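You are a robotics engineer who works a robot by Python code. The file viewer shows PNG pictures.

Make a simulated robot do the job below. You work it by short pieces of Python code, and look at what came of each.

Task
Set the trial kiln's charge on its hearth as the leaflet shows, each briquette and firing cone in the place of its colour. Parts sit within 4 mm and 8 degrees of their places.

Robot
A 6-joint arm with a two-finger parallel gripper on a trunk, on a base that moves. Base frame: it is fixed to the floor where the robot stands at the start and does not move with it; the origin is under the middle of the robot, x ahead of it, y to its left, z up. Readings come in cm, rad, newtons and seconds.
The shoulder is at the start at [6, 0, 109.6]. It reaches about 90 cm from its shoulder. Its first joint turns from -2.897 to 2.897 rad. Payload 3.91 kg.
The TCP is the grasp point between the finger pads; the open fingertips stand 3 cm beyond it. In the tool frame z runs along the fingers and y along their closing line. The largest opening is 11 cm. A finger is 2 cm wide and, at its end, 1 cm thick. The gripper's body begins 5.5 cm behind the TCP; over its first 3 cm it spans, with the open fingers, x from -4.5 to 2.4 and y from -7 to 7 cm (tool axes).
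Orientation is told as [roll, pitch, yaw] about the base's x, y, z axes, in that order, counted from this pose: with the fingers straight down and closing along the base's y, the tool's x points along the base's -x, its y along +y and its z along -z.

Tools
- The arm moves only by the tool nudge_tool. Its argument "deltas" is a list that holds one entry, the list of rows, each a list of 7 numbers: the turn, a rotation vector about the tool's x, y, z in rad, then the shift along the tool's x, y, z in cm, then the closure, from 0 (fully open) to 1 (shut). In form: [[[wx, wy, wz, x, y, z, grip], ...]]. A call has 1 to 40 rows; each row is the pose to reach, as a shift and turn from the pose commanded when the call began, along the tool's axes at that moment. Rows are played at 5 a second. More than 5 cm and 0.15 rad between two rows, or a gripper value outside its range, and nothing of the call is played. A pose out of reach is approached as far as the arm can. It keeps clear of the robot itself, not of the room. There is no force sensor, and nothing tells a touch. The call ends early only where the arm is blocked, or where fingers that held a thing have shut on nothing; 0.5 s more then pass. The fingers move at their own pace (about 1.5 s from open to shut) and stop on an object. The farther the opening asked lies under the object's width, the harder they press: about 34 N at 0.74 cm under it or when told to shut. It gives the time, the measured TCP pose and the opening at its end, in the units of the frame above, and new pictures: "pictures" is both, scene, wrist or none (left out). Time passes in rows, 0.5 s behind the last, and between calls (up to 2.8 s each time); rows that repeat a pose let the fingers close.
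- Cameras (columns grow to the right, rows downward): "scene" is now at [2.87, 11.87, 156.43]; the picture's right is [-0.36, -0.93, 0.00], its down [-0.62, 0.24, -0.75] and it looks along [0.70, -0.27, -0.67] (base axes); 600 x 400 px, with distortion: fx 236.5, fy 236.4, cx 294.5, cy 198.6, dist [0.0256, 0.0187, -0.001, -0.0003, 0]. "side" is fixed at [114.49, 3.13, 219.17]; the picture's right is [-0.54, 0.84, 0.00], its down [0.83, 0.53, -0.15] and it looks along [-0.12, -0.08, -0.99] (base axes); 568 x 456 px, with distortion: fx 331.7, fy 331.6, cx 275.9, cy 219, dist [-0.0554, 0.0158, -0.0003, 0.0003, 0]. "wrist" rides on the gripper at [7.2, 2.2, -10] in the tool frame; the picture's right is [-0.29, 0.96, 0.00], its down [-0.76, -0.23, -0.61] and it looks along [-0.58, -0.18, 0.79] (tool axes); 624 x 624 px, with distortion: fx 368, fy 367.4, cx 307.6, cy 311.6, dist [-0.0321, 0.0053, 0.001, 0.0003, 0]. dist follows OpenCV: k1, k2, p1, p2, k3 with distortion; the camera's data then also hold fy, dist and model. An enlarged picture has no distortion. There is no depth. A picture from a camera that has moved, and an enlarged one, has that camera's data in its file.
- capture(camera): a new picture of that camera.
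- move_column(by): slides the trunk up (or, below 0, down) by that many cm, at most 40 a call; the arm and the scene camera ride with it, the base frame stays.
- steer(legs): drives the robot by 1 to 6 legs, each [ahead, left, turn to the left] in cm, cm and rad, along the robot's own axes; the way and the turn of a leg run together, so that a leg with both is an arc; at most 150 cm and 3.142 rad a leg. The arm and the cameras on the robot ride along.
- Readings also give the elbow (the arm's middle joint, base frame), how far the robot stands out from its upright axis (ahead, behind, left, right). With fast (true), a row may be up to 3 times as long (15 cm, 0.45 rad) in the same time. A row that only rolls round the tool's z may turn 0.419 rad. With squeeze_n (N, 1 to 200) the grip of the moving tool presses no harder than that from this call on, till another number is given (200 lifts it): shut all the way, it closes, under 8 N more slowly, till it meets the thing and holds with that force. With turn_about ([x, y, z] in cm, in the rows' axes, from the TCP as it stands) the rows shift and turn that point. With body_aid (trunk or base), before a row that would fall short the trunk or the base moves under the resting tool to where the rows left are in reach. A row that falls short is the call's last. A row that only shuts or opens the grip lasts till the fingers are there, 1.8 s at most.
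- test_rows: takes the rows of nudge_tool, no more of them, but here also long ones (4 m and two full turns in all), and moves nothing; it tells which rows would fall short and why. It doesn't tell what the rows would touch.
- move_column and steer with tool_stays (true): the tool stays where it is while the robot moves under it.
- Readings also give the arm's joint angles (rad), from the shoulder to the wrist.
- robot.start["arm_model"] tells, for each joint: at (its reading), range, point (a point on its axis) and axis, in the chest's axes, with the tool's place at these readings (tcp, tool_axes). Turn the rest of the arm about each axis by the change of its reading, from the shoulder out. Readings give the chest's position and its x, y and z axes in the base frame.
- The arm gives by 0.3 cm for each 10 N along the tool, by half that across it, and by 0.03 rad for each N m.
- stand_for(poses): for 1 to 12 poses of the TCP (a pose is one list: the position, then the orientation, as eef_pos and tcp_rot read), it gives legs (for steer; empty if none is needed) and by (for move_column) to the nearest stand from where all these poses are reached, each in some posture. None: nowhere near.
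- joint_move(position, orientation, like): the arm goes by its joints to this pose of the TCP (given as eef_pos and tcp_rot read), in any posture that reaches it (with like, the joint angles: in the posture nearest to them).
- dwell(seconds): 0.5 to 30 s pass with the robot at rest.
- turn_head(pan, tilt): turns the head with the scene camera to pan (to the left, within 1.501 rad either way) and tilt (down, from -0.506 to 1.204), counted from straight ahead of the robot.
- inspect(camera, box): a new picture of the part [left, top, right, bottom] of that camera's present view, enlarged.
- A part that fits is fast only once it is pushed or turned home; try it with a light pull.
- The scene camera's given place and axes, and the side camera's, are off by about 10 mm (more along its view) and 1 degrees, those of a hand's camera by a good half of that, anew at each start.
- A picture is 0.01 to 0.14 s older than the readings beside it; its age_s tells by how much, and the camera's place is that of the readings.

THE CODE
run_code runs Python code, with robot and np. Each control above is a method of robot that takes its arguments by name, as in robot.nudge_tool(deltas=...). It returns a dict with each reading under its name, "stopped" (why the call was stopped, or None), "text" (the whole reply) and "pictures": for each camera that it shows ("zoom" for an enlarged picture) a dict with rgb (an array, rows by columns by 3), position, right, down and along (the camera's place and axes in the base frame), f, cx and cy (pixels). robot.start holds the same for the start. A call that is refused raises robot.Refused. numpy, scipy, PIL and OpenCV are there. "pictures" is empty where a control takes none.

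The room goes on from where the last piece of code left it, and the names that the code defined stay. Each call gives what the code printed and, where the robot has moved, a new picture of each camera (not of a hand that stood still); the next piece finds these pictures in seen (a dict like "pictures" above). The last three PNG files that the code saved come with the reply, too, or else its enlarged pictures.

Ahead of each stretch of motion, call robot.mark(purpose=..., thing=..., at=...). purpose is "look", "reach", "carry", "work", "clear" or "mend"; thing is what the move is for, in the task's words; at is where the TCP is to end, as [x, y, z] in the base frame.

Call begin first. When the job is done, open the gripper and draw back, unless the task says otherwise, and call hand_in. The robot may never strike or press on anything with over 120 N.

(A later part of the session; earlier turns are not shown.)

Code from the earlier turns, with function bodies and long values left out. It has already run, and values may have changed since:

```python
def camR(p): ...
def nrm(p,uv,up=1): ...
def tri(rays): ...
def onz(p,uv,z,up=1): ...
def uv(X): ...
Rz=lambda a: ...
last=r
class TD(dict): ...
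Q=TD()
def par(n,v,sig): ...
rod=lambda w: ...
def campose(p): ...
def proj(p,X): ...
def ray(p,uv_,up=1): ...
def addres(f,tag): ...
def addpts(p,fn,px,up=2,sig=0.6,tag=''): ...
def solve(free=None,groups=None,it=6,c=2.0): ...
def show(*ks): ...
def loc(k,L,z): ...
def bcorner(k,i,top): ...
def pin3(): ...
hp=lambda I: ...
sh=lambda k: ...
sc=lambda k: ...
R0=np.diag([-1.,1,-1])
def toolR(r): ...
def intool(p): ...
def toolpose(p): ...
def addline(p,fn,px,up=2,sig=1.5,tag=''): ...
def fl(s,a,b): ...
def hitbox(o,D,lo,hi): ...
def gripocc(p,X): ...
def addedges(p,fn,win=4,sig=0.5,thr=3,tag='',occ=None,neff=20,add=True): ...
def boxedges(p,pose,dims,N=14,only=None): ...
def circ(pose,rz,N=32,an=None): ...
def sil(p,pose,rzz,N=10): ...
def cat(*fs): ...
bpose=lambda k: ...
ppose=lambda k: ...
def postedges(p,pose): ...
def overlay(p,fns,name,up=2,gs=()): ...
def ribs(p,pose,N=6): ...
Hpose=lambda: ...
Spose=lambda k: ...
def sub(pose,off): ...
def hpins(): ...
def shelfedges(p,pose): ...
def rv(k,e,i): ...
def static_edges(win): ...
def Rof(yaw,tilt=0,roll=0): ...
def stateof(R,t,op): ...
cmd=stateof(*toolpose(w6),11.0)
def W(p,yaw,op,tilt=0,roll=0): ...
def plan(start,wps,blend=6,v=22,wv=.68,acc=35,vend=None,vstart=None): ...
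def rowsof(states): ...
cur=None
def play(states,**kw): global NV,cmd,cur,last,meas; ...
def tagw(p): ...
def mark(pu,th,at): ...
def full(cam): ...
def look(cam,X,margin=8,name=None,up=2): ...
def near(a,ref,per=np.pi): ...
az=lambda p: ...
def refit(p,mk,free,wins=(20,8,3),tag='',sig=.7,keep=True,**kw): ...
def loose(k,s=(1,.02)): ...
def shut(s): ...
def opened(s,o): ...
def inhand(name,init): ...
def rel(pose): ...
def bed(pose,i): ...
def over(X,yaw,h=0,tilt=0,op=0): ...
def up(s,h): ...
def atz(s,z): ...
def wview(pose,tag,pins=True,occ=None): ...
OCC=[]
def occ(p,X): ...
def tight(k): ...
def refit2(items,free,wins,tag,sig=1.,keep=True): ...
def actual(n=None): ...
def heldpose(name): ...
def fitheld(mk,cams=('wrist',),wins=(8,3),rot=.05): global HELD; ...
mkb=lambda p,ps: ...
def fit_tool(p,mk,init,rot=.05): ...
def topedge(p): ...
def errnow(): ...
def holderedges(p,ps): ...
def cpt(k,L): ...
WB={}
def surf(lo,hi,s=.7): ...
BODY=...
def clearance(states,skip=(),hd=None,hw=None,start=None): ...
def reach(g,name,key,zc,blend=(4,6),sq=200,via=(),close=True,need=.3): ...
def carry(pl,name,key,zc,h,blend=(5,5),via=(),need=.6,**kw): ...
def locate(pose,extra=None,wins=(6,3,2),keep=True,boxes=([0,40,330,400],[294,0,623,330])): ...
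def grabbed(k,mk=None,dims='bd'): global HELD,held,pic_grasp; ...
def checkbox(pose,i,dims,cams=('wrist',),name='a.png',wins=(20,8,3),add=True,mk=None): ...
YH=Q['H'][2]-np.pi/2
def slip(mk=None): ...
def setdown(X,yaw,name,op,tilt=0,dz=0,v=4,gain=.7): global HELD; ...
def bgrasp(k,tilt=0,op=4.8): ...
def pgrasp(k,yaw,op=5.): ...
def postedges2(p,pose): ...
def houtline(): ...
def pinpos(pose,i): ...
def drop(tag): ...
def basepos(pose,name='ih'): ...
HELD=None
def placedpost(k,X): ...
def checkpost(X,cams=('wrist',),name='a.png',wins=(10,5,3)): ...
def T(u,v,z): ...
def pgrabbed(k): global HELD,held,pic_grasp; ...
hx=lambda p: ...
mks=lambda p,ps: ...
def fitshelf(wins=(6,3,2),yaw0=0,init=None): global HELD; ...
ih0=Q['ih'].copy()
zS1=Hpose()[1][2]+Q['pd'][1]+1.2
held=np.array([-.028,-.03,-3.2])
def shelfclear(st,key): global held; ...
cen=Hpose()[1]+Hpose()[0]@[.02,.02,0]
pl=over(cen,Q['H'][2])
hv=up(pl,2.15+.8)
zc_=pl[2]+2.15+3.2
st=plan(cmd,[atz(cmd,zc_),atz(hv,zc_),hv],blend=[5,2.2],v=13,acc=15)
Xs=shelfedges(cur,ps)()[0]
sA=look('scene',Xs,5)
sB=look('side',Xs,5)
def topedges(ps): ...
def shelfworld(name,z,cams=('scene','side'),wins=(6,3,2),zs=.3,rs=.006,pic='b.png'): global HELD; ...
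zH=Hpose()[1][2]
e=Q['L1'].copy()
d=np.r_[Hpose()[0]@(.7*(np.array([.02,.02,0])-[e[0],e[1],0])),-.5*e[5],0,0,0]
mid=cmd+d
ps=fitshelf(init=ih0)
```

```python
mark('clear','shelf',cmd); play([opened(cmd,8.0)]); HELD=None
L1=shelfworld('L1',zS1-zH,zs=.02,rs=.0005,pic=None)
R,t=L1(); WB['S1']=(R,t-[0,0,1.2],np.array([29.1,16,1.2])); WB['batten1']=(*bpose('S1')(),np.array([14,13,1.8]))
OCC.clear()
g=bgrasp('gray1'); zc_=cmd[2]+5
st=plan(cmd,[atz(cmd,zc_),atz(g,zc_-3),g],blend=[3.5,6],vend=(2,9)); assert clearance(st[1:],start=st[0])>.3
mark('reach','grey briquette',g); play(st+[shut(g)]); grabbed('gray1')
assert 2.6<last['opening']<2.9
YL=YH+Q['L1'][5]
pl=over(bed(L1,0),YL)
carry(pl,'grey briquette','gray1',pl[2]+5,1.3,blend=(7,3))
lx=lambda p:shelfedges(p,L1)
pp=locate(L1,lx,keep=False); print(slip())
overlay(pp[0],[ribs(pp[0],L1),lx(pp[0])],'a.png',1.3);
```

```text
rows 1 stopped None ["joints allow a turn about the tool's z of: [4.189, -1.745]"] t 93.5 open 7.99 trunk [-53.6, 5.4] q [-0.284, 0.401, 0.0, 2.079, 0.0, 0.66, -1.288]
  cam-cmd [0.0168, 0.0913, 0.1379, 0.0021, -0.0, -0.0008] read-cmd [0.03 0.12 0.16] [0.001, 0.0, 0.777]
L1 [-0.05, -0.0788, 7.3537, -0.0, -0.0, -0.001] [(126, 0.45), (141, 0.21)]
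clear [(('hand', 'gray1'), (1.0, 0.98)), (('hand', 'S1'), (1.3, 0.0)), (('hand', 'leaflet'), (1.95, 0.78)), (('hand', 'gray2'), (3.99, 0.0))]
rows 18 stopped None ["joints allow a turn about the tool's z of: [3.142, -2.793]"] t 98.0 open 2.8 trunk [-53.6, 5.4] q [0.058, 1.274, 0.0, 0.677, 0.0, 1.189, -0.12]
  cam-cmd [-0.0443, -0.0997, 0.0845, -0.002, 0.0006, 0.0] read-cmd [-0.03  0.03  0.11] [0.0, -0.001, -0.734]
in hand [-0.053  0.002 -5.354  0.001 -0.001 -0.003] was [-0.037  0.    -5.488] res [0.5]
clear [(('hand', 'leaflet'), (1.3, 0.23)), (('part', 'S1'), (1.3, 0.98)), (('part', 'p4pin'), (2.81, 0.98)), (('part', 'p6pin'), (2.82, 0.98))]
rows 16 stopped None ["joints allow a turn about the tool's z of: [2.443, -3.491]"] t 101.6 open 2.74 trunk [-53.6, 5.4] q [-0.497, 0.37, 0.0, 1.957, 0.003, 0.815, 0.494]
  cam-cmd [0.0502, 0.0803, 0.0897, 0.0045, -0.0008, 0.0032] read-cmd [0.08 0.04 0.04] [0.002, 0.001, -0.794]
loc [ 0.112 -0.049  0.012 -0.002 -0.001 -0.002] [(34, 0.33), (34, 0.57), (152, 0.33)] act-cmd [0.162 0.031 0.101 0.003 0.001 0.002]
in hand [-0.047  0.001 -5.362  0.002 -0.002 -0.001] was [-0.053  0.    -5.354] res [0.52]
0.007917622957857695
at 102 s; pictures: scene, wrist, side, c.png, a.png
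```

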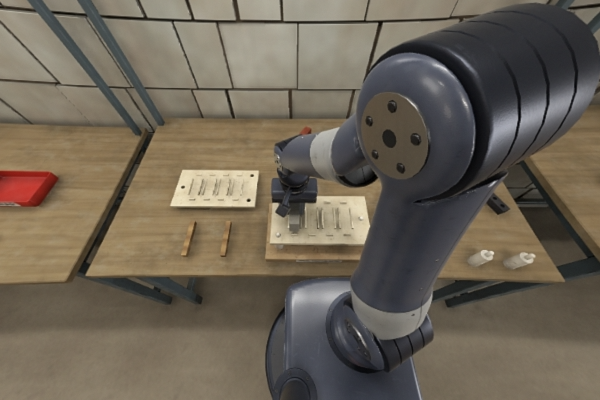

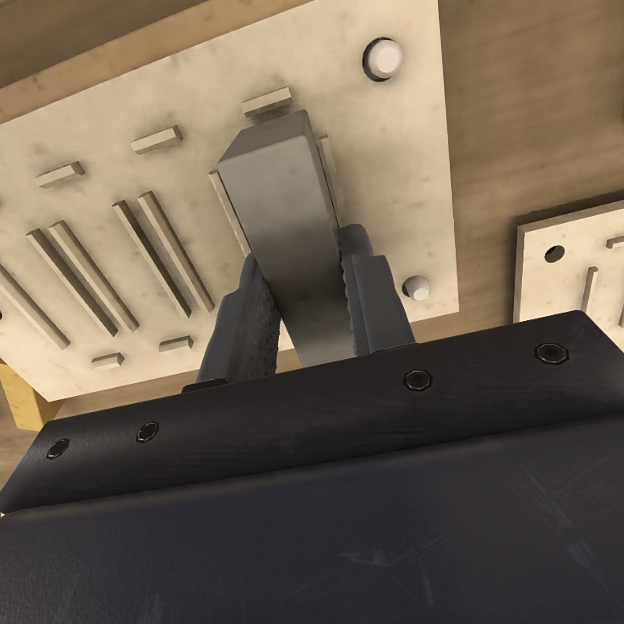

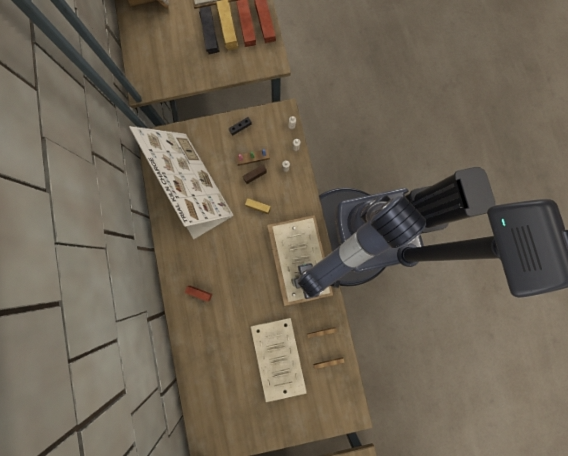

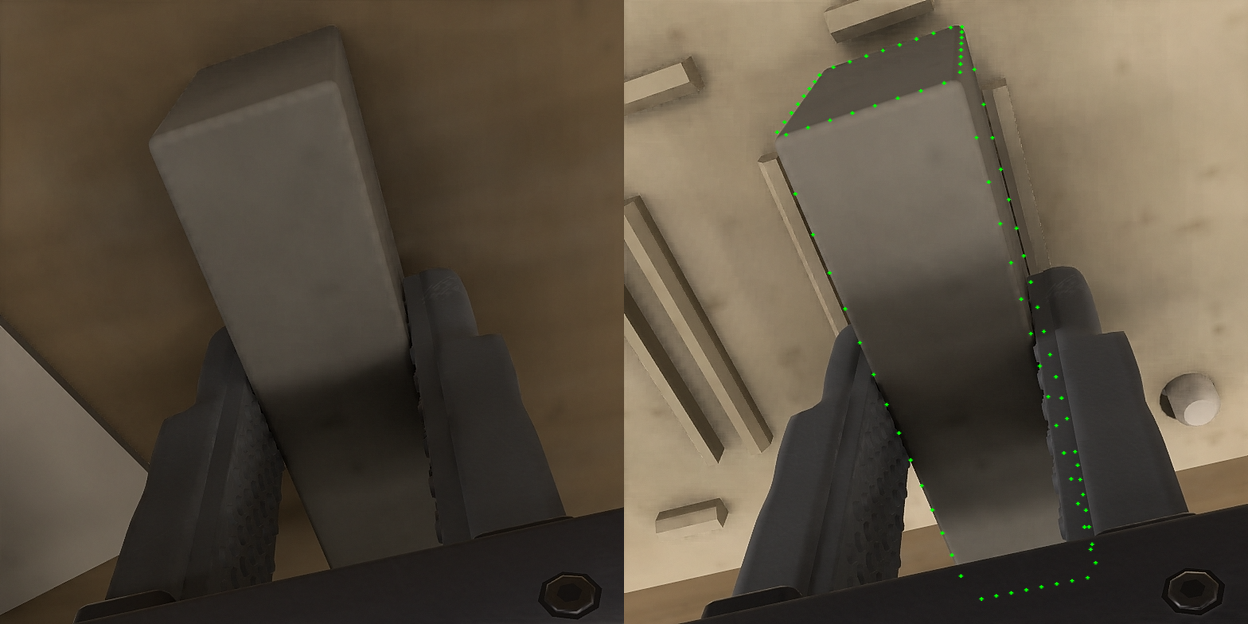

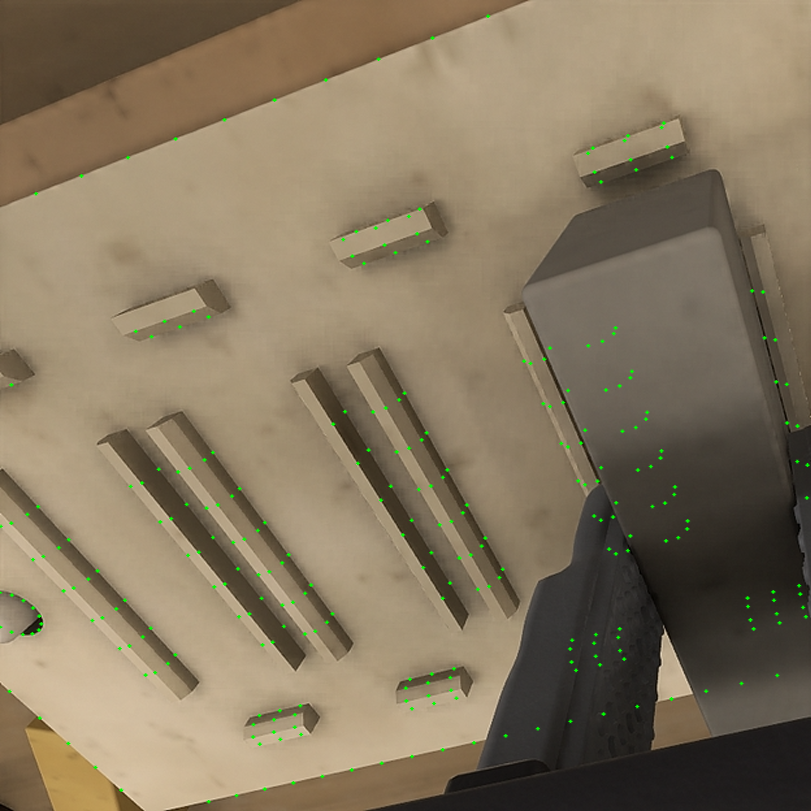

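```python
par('pn',[0]*6+[.95],[.15]*6+[.03])
def lpins(L=None): return cat(*[circ(sub(L1,lambda i=i:pin3()[i]+np.r_[Q['pn'][2*i:2*i+2],0]),lambda:(Q['pd'][3],Q['pn'][6]),16) for i in range(3)])
PG=refit2([(pp[1],lambda p:lpins())],['pn'],(7,4,2),'t',keep=False); show('pn')
setdown(bed(L1,0),YL,'grey briquette',3.7,dz=.04)
WB['gray1']=(Rz(YH),bed(L1,0),WB['gray1'][2]); OCC.append(WB['gray1'])
pp=locate(L1,lx,keep=False); checkbox(L1,0,lambda:Q['bd'],add=False,wins=(12,6,3))
assert np.abs(Q['ck'][:2]).max()<.25
TI=.28; g=bgrasp('red2',TI,5.2); zc_=cmd[2]+6
st=plan(cmd,[atz(cmd,zc_),atz(g,zc_-5),g],blend=[3,6],vend=(2,9)); assert clearance(st)>.15
tr=robot.test_rows(deltas=[rowsof(st)])['text']; print(tr); assert 'every row' in tr
mark('reach','red briquette',g); play(st+[shut(g)])
HROT=np.zeros(3)
def fitheld(mk,cams=('wrist',),wins=(8,3),rot=.05):
    global HELD
    par('ih',[*held,*HROT],[.5,.5,.5,rot,rot,rot]); ps=heldpose('ih'); pics=[look(c,mk(cur,ps)()[0],12) for c in cams]; h=HELD; HELD=None
    oc=list(OCC); OCC.clear()
    gs=refit2([(p,lambda p:mk(p,ps)) for p in pics],['ih'],wins,'t',keep=False); HELD=h; OCC.extend(oc)
    print('in hand',Q['ih'].round(3),'was',held.round(3),'res',[float(np.median(np.abs(g['f']())).round(2)) for g in gs]); return pics,ps
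HROT=np.array([0,TI,0]); held=rel(bpose('red2')); held[1]=0; HELD=Q['bd'].copy()
pics,ps=fitheld(mkb,wins=(20,8,3),rot=.004); pic_grasp=pics[0]; overlay(pics[0],[mkb(pics[0],ps)],'b.png',1.5);
```

```text
pn [0.0, 0.0, 0.1053, 0.0022, 0.1223, 0.099, 0.9478] +- [0.15, 0.15, 0.0095, 0.0082, 0.0151, 0.0271, 0.0293]
rows 3 stopped None ["joints allow a turn about the tool's z of: [2.443, -3.491]"] t 102.5 open 2.74 trunk [-53.6, 5.4] q [-0.494, 0.398, 0.0, 1.97, 0.003, 0.771, 0.49]
  cam-cmd [0.109, -0.0739, 0.2267, 0.0041, 0.0013, 0.003] read-cmd [0.04 0.   0.38] [0.002, -0.001, -0.794]
rows 1 stopped None ["joints allow a turn about the tool's z of: [2.443, -3.491]"] t 103.1 open 3.65 trunk [-53.6, 5.4] q [-0.496, 0.4, 0.0, 1.974, 0.002, 0.766, 0.501]
  cam-cmd [0.0723, -0.0333, 0.0365, -0.0025, 0.0009, 0.0017] read-cmd [-0.03  0.06  0.1 ] [0.0, -0.001, -0.803]
loc [-0.018  0.046  0.022 -0.    -0.    -0.003] [(16, 0.26), (30, 0.7), (143, 0.33)] act-cmd [ 0.054  0.013  0.059 -0.005  0.001  0.002]
in bed 0 [ 0.064  0.036  0.266  0.008 -0.011 -0.   ]
clear [(('hand', 'gray1'), (0.35, 0.09)), (('hand', 'red2'), (1.18, 0.99)), (('hand', 'S1'), (2.45, 0.0)), (('hand', 'p6pin'), (4.35, 0.0))]
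every row is in reach
rows 18 stopped None ["joints allow a turn about the tool's z of: [2.094, -3.84]"] t 107.9 open 2.79 trunk [-53.6, 5.4] q [-0.234, 1.449, 0.0, 0.333, -0.215, 1.171, 0.857]
  cam-cmd [0.0856, 0.0363, -0.0395, 0.0015, -0.0014, -0.0002] read-cmd [0.1  0.03 0.07] [-0.002, -0.277, -1.353]
in hand [-1.487 -0.009 -5.133 -0.     0.273 -0.005] was [-1.459  0.    -5.162] res [0.46]
at 108 s; pictures: scene, wrist, side, a.png, b.png
```

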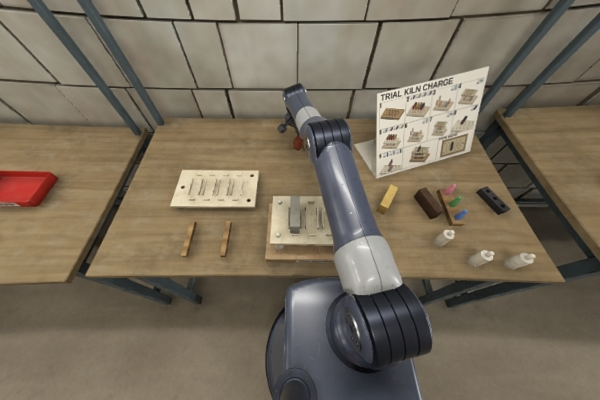

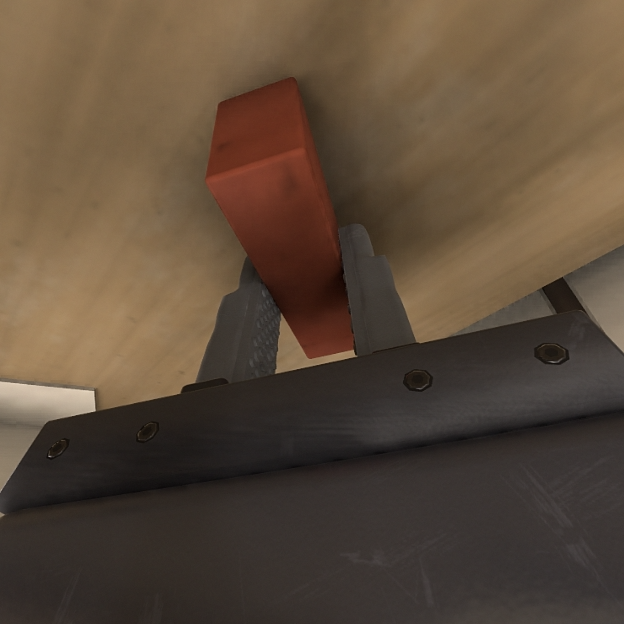

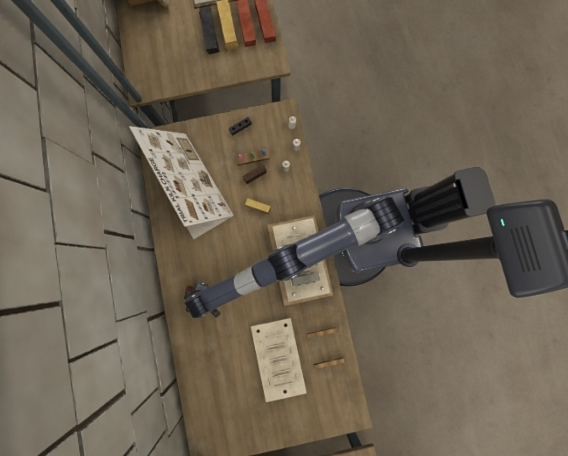

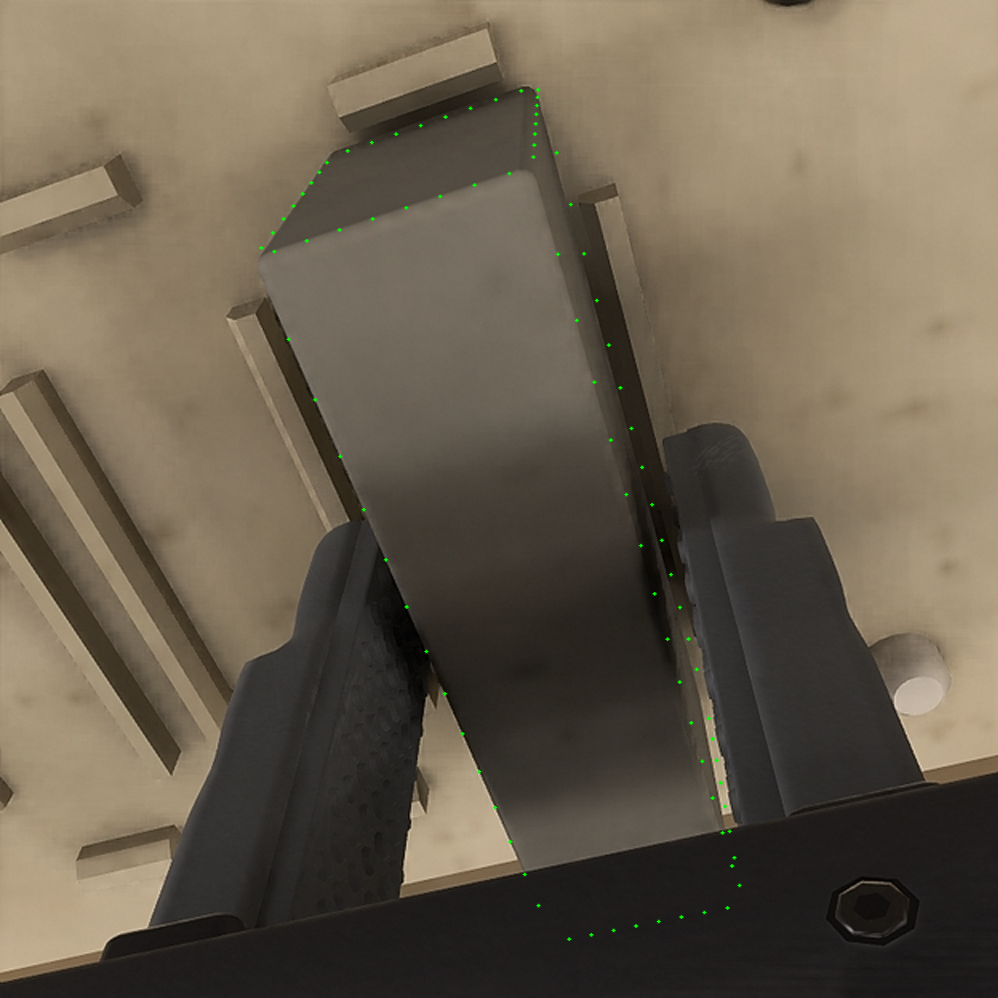

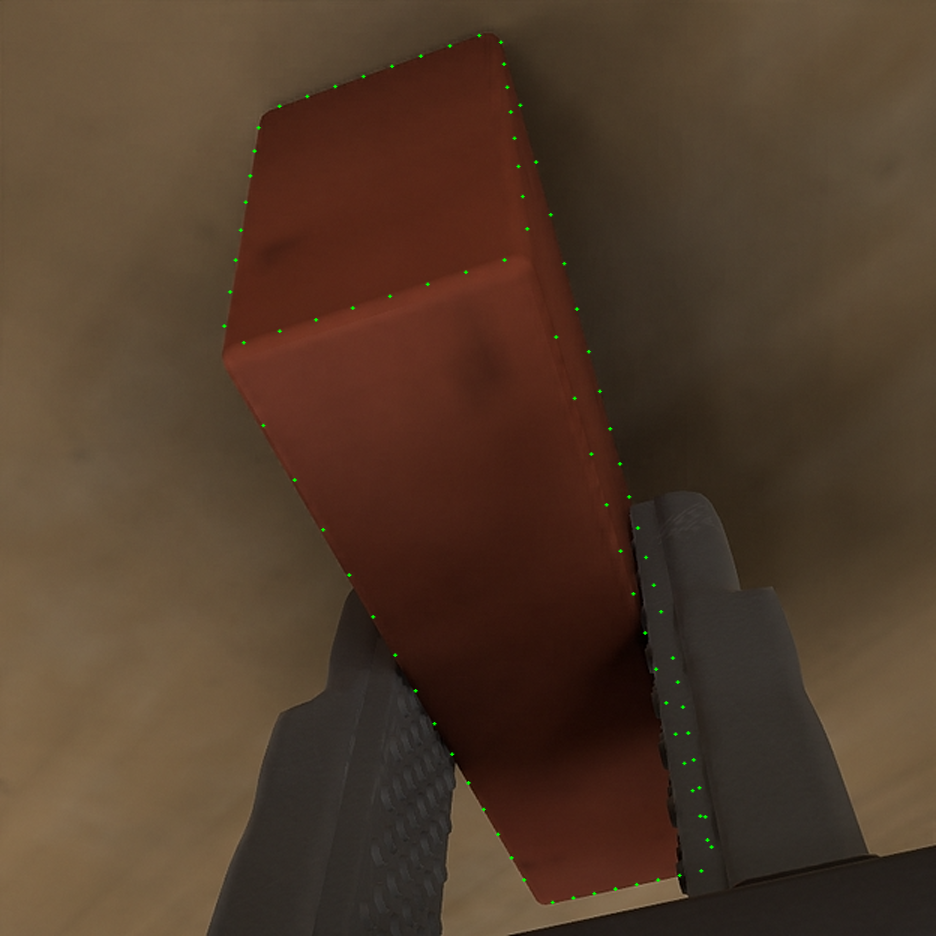

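```python
held=Q['ih'][:3].copy(); held[1]=0
def occ(p,X):
    o=campose(p)[1]; m=np.zeros(len(X),bool); L=list(OCC)
    if HELD is not None:
        R,t=toolpose(cur); R=R@R0; L.append((R@rod(HROT),t+R@held,HELD))
    for R,t,d in L:
        d=np.array(d); m|=hitbox((o-t)@R,(X-o)@R,[-d[0]/2-.2,-d[1]/2-.2,0],[d[0]/2+.2,d[1]/2+.2,d[2]+.2])
    return m
def clearance(states,skip=(),hd=None,hw=None,start=None):
    S=np.array([cmd if start is None else start]+list(states)); S=np.array([S[i]+(S[i+1]-S[i])*f for i in range(len(S)-1) for f in(.25,.5,.75,1)]); res={}
    for j,s in enumerate(S):
        h=(hw if hw else s[6])/2; R=Rof(*s[3:6]); f=np.r_[surf([-1,h,.6],[1,h+1,3.1]),surf([-1,h,-8],[1,h+1.5,.6])]
        L={'hand':np.r_[BODY,f,f*[1,-1,1]]}
        if hd is not None: L['part']=(surf([-hd[0]/2,-hd[1]/2,0],[hd[0]/2,hd[1]/2,hd[2]])@rod(HROT).T+held)@R0
        for nm,X in L.items():
            X=X@R.T+s[:3]
            for k,(Rb,tb,d) in WB.items():
                if k in skip or np.linalg.norm(tb[:2]-s[:2])>45: continue
                q=np.abs((X-tb)@Rb-[0,0,d[2]/2])-d/2; sd=(np.linalg.norm(np.maximum(q,0),axis=1)+np.minimum(q.max(1),0)).min()
                if sd<res.get((nm,k),(9,))[0]: res[(nm,k)]=(round(float(sd),2),round(j/len(S),2))
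    out=sorted(res.items(),key=lambda x:x[1])[:4]; print('clear',out); return out[0][1][0] if out else 9
pl=over(bed(L1,1),YL,0,TI); zc_=pl[2]+7.5
m=cmd+(pl-cmd)*.35; m[2]=zc_-1
st=plan(cmd,[up(cmd,3.5),m,atz(pl,zc_),up(pl,1.3)],blend=[2.5,8,4.5]); assert clearance(st,['red2'],HELD,2.75)>.6
tr=robot.test_rows(deltas=[rowsof(st)])['text']; print(tr); assert 'every row' in tr
mark('carry','red briquette',pl); play(st)
pp=locate(L1,lx,keep=False); print(slip())
PG+=refit2([(p,lambda p:lpins()) for p in pp],['pn'],(6,3,2),'t',keep=False); solve(['pn'],PG); show('pn')
overlay(pp[0],[ribs(pp[0],L1),lx(pp[0]),lpins()],'a.png',1.3);
```

```text
clear [(('hand', 'gray1'), (1.23, 0.91)), (('part', 'S1'), (1.3, 0.98)), (('part', 'gray1'), (2.17, 0.84)), (('hand', 'S1'), (3.39, 0.98))]
every row is in reach
rows 16 stopped None ["joints allow a turn about the tool's z of: [2.269, -3.665]"] t 112.3 open 2.79 trunk [-53.6, 5.4] q [-0.438, 0.223, 0.0, 2.189, -0.26, 0.49, 0.654]
  cam-cmd [-0.0324, 0.0395, 0.19, 0.0014, 0.0005, -0.0048] read-cmd [0.02 0.26 0.22] [-0.005, -0.281, -0.795]
loc [-0.055  0.109 -0.04   0.001 -0.001 -0.   ] [(31, 0.38), (26, 0.65), (103, 0.51), (16, 0.44)] act-cmd [-0.087  0.148  0.15   0.001  0.    -0.003]
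in hand [-1.486 -0.007 -5.116  0.     0.272 -0.004] was [-1.487  0.    -5.133] res [0.44]
0.017030020714068783
pn [0.0321, 0.1286, 0.1057, 0.002, 0.1217, 0.0909, 0.9456] +- [0.0306, 0.0201, 0.009, 0.008, 0.0124, 0.0232, 0.0225]
at 112 s; pictures: scene, wrist, side, c.png, a.png
```

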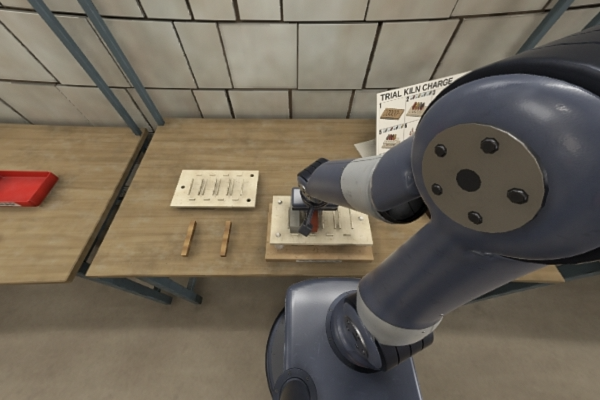

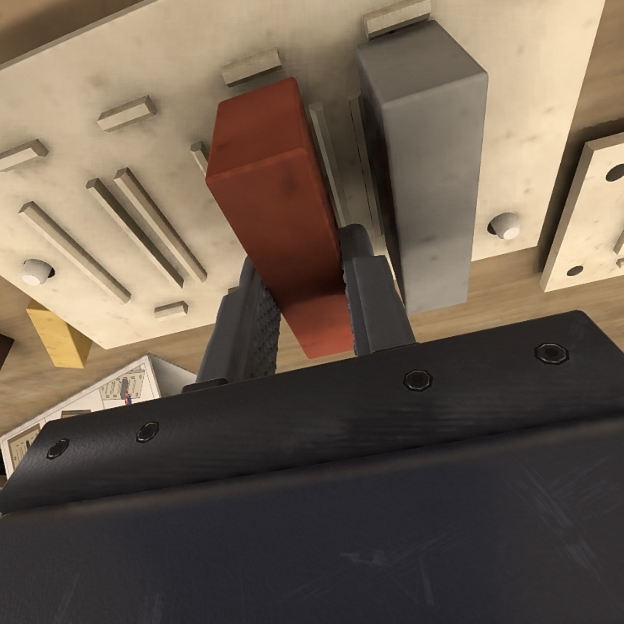

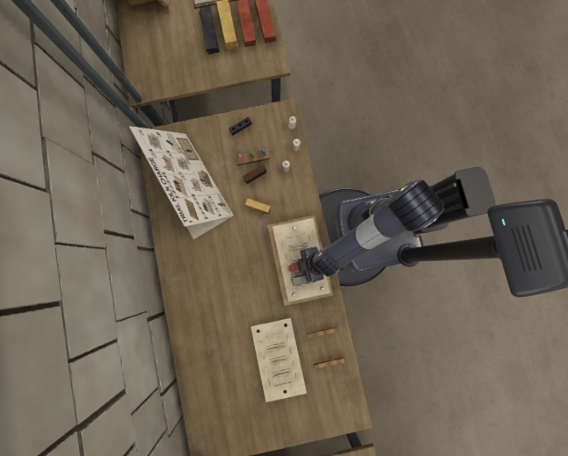

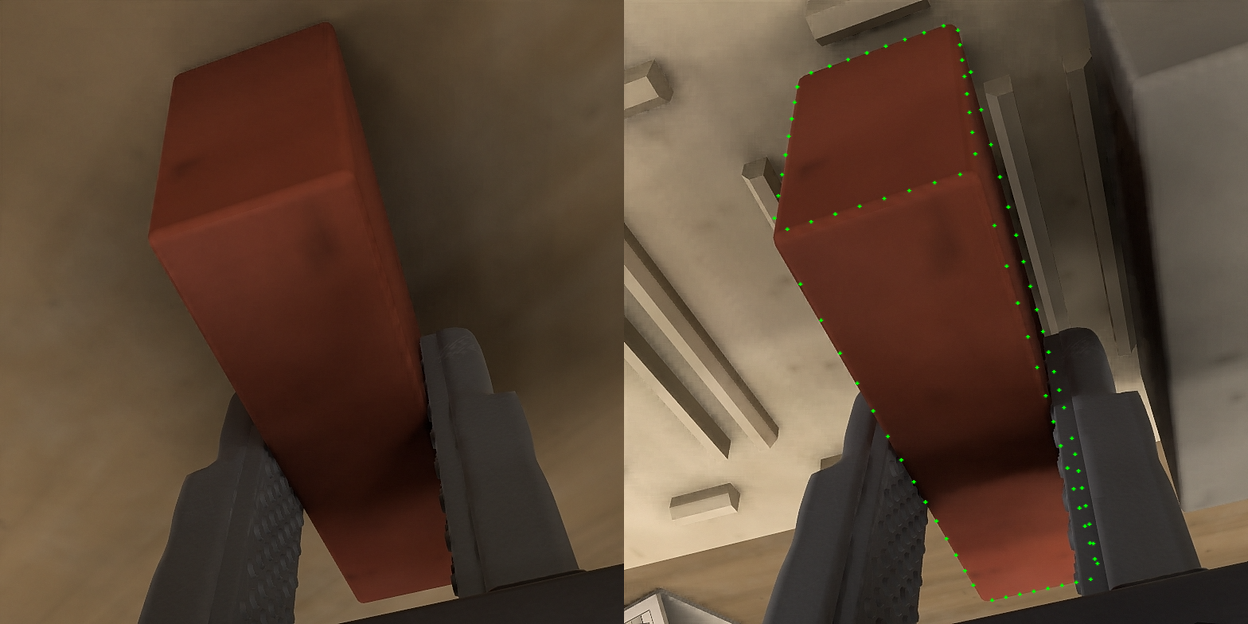

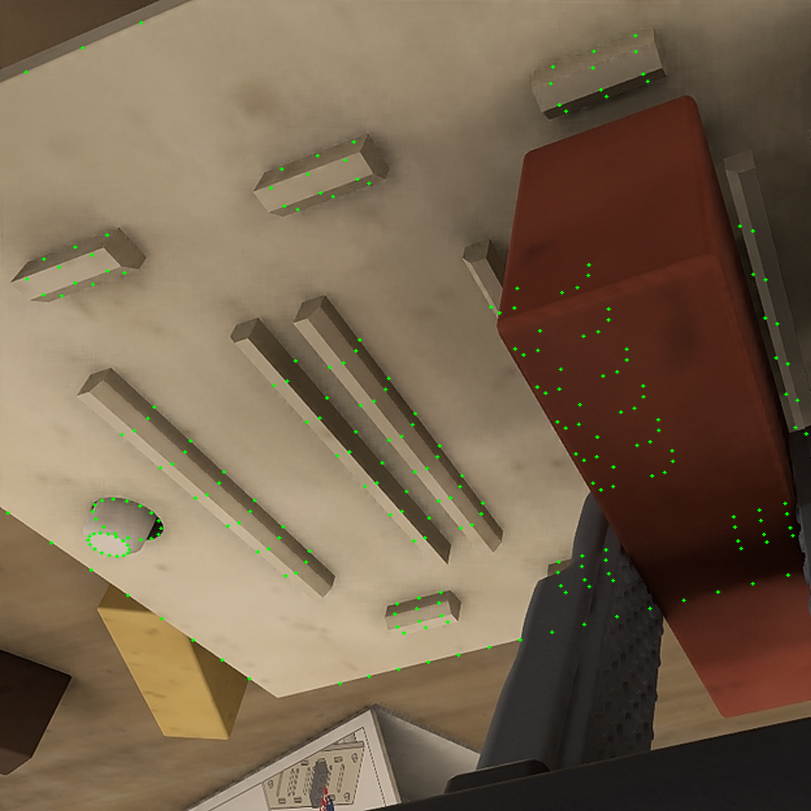

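```python
setdown(bed(L1,1),YL,'red briquette',3.5,tilt=TI,dz=.06); HROT=np.zeros(3)
WB['red2']=(Rz(YH),bed(L1,1),WB['red2'][2]); OCC.append(WB['red2'])
pp=locate(L1,lx,keep=False); checkbox(L1,1,lambda:Q['bd'],add=False,wins=(12,6,3))
assert np.abs(Q['ck'][:2]).max()<.25
reach(bgrasp('brown1'),'brown briquette','brown1',cmd[2]+6,blend=(3,9),need=.15); grabbed('brown1')
assert 2.6<last['opening']<2.9
pl=over(bed(L1,2),YL)
carry(pl,'brown briquette','brown1',pl[2]+7,1.3,blend=(8,4))
pp=locate(L1,lx,keep=False); print(slip())
PG+=refit2([(p,lambda p:lpins()) for p in pp],['pn'],(6,3,2),'t',keep=False); solve(['pn'],PG); show('pn')
overlay(pp[0],[ribs(pp[0],L1),lx(pp[0]),lpins()],'b.png',1.3);
```

```text
rows 3 stopped None ["joints allow a turn about the tool's z of: [2.269, -3.665]"] t 113.2 open 2.79 trunk [-53.6, 5.4] q [-0.426, 0.269, 0.0, 2.197, -0.265, 0.433, 0.658]
  cam-cmd [0.0571, -0.0351, 0.304, -0.0009, -0.0014, 0.0021] read-cmd [-0.1   0.11  0.32] [0.003, -0.277, -0.799]
rows 1 stopped None ["joints allow a turn about the tool's z of: [2.269, -3.665]"] t 113.8 open 3.46 trunk [-53.6, 5.4] q [-0.426, 0.271, 0.0, 2.197, -0.269, 0.431, 0.658]
  cam-cmd [0.0399, -0.0715, 0.2729, -0.0005, -0.0006, 0.0014] read-cmd [-0.11  0.07  0.29] [0.003, -0.279, -0.799]
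loc [-0.064  0.058 -0.093  0.001 -0.001 -0.002] [(29, 0.76), (18, 0.27), (104, 0.83), (25, 0.31)] act-cmd [-0.024 -0.013  0.18  -0.003 -0.001  0.003]
in bed 1 [ 0.023 -0.001  0.168 -0.002 -0.004 -0.013]
clear [(('hand', 'red2'), (0.32, 0.0)), (('hand', 'gray1'), (0.38, 0.0)), (('hand', 'brown1'), (1.0, 0.99)), (('hand', 'S1'), (2.15, 0.0))]
rows 19 stopped None ["joints allow a turn about the tool's z of: [4.014, -1.92]"] t 119.3 open 2.75 trunk [-53.6, 5.4] q [0.66, 0.941, 0.0, 1.405, 0.003, 0.798, -0.986]
  cam-cmd [0.1232, -0.0666, 0.0625, -0.0026, 0.0009, 0.0021] read-cmd [0.21 0.03 0.15] [0.003, -0.001, -0.469]
in hand [-0.136 -0.007 -5.397  0.001 -0.001  0.001] was [-0.145  0.    -5.466] res [0.42]
clear [(('hand', 'red2'), (1.23, 0.92)), (('part', 'S1'), (1.3, 0.98)), (('part', 'red2'), (2.23, 0.98)), (('part', 'rack'), (3.13, 0.08))]
rows 16 stopped None ["joints allow a turn about the tool's z of: [2.793, -3.142]"] t 123.5 open 2.75 trunk [-53.6, 5.4] q [-0.19, 0.297, 0.0, 2.061, 0.005, 0.778, 0.185]
  cam-cmd [0.0116, -0.0193, -0.0542, 0.0022, 0.0033, 0.0035] read-cmd [0.01 0.02 0.03] [0.004, -0.004, -0.793]
loc [ 0.094 -0.033  0.004 -0.001  0.001  0.001] [(32, 0.19), (46, 0.36), (25, 0.12)] act-cmd [ 0.105 -0.052 -0.05   0.003  0.003  0.002]
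in hand [-0.132 -0.005 -5.376  0.001 -0.001  0.001] was [-0.136  0.    -5.397] res [0.47]
0.020571777708077832
pn [0.0374, 0.1418, 0.1049, 0.0024, 0.1199, 0.0951, 0.9502] +- [0.0201, 0.0134, 0.0088, 0.0079, 0.0115, 0.0205, 0.0193]
at 124 s; pictures: scene, wrist, side, a.png, c.png, b.png
```

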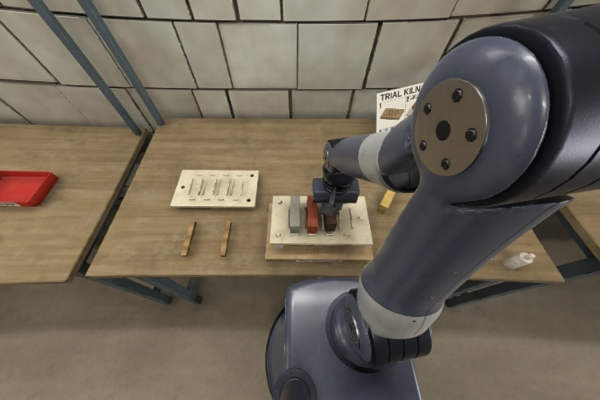

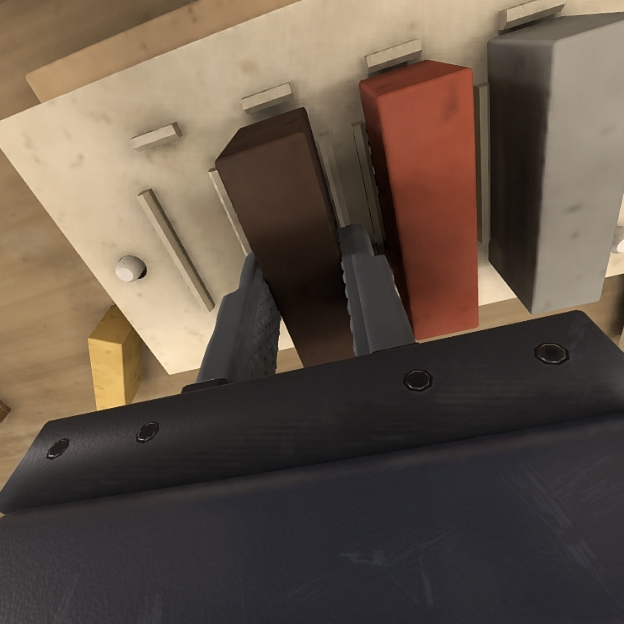

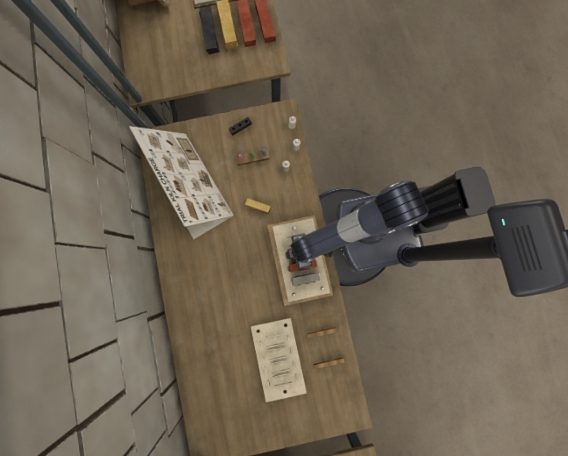

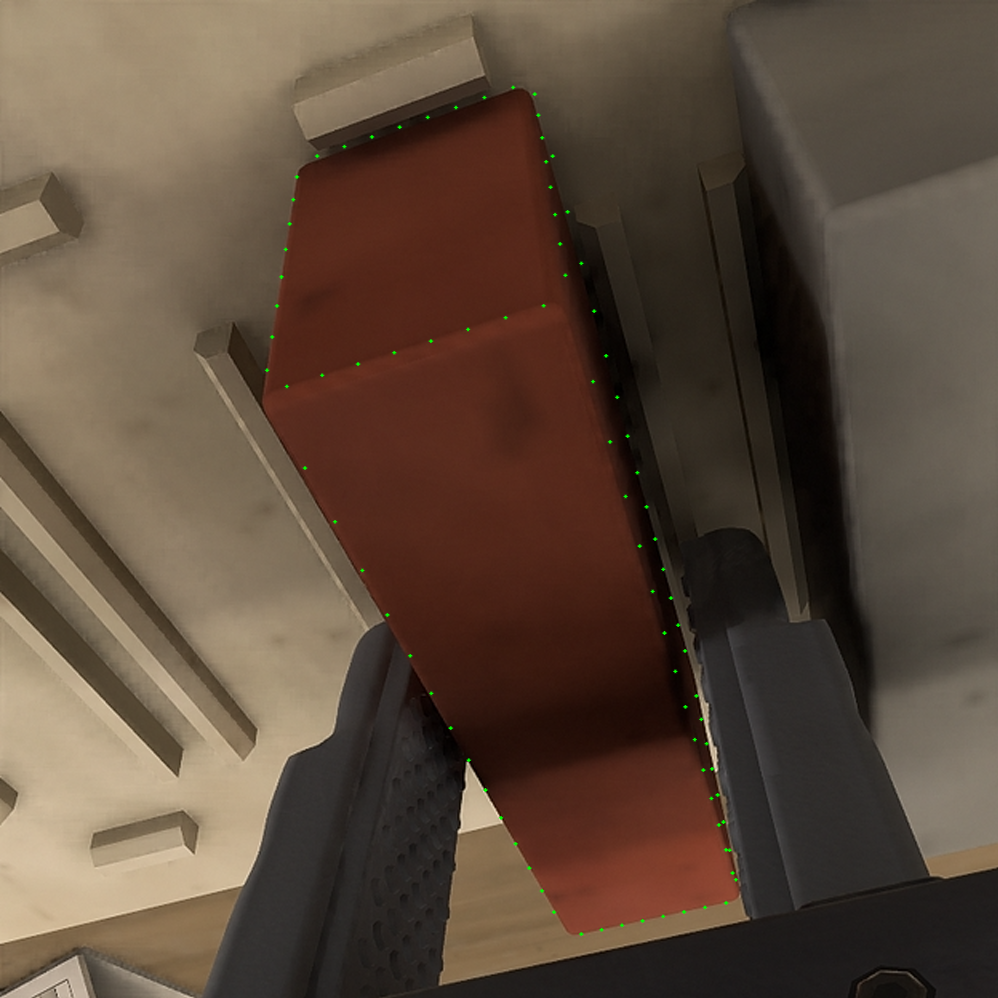

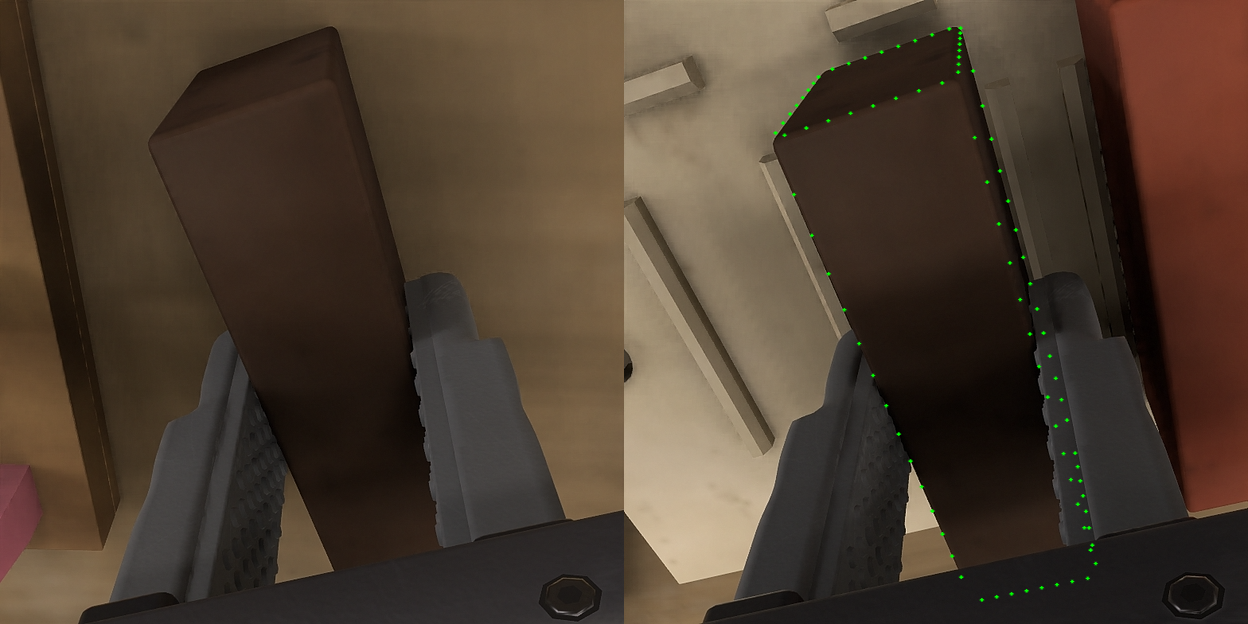

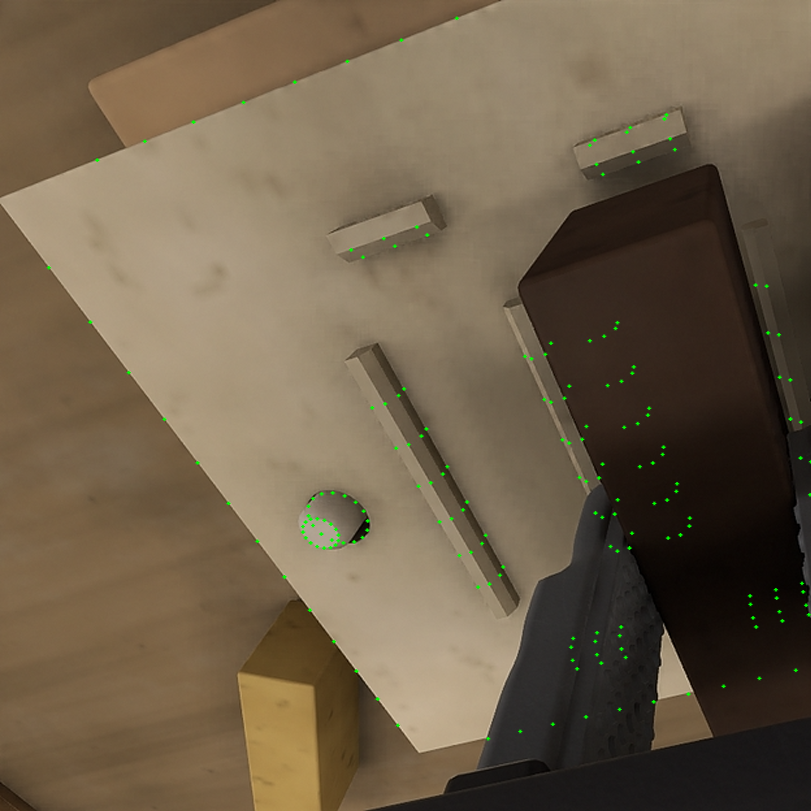

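```python
setdown(bed(L1,2),YL,'brown briquette',3.5,dz=.04)
WB['brown1']=(Rz(YH),bed(L1,2),WB['brown1'][2]); OCC.append(WB['brown1'])
pp=locate(L1,lx,keep=False); checkbox(L1,2,lambda:Q['bd'],add=False,wins=(12,6,3))
assert np.abs(Q['ck'][:2]).max()<.25
reach(bgrasp('yel1'),'yellow briquette','yel1',cmd[2]+6,blend=(3,8),need=.15); grabbed('yel1')
assert 2.6<last['opening']<2.9
pl=over(bed(L1,3),YL)
carry(pl,'yellow briquette','yel1',pl[2]+6,1.3,blend=(6,4))
pp=locate(L1,lx,keep=False); print(slip())
PG+=refit2([(p,lambda p:lpins()) for p in pp],['pn'],(6,3,2),'t',keep=False); solve(['pn'],PG); show('pn')
overlay(pp[0],[ribs(pp[0],L1),lx(pp[0]),lpins()],'b.png',1.3);
```

```text
rows 3 stopped None ["joints allow a turn about the tool's z of: [2.793, -3.142]"] t 124.6 open 2.75 trunk [-53.6, 5.4] q [-0.192, 0.326, 0.0, 2.073, 0.005, 0.737, 0.187]
  cam-cmd [0.0442, 0.0341, 0.0017, 0.004, 0.0014, 0.0053] read-cmd [-0.01 -0.01  0.17] [0.004, -0.004, -0.793]
rows 1 stopped None ["joints allow a turn about the tool's z of: [2.793, -3.142]"] t 125.3 open 3.43 trunk [-53.6, 5.4] q [-0.194, 0.33, 0.0, 2.073, 0.003, 0.738, 0.197]
  cam-cmd [0.1399, -0.0108, -0.0473, -0.001, 0.0033, 0.0019] read-cmd [0.11 0.01 0.02] [0.001, -0.001, -0.8]
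loc [ 0.047  0.015  0.032 -0.     0.001 -0.001] [(32, 0.12), (45, 0.32), (23, 0.19)] act-cmd [ 0.187  0.004 -0.015 -0.002  0.003  0.001]
in bed 2 [ 0.104  0.138  0.18   0.008 -0.008  0.006]
clear [(('hand', 'brown1'), (0.32, 0.11)), (('hand', 'red2'), (0.54, 0.0)), (('hand', 'yel1'), (0.99, 0.98)), (('hand', 'S1'), (2.54, 0.0))]
rows 15 stopped None ["joints allow a turn about the tool's z of: [2.793, -3.142]"] t 130.1 open 2.77 trunk [-53.6, 5.4] q [0.394, 0.852, 0.0, 1.618, 0.005, 0.674, 0.155]
  cam-cmd [0.0658, -0.1357, -0.1581, -0.0001, -0.003, 0.0031] read-cmd [-0.08 -0.04 -0.04] [0.001, 0.004, -1.348]
in hand [-0.125 -0.009 -5.298 -0.    -0.003  0.002] was [-0.131  0.    -5.246] res [0.6]
clear [(('hand', 'brown1'), (1.22, 0.9)), (('part', 'S1'), (1.3, 0.98)), (('part', 'brown1'), (2.23, 0.98)), (('part', 'p5pin'), (2.71, 0.98))]
rows 12 stopped None ["joints allow a turn about the tool's z of: [2.967, -2.967]"] t 133.7 open 2.77 trunk [-53.6, 5.4] q [-0.026, 0.283, 0.0, 2.08, -0.002, 0.775, 0.035]
  cam-cmd [0.2294, 0.0172, 0.1324, -0.0036, 0.0041, -0.0019] read-cmd [-0.05  0.12  0.12] [-0.001, -0.005, -0.801]
loc [-0.141  0.056 -0.058  0.     0.    -0.   ] [(28, 0.26), (9, 0.43), (22, 0.26)] act-cmd [ 0.088  0.073  0.074 -0.004  0.004 -0.002]
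in hand [-0.149  0.042 -5.117  0.005 -0.004  0.001] was [-0.125  0.    -5.298] res [0.62]
0.1813638924615084
pn [0.031, 0.1351, 0.1057, 0.002, 0.1218, 0.0906, 0.9453] +- [0.0137, 0.0104, 0.0086, 0.0079, 0.0108, 0.0181, 0.0161]
at 134 s; pictures: scene, wrist, side, a.png, c.png, b.png
```

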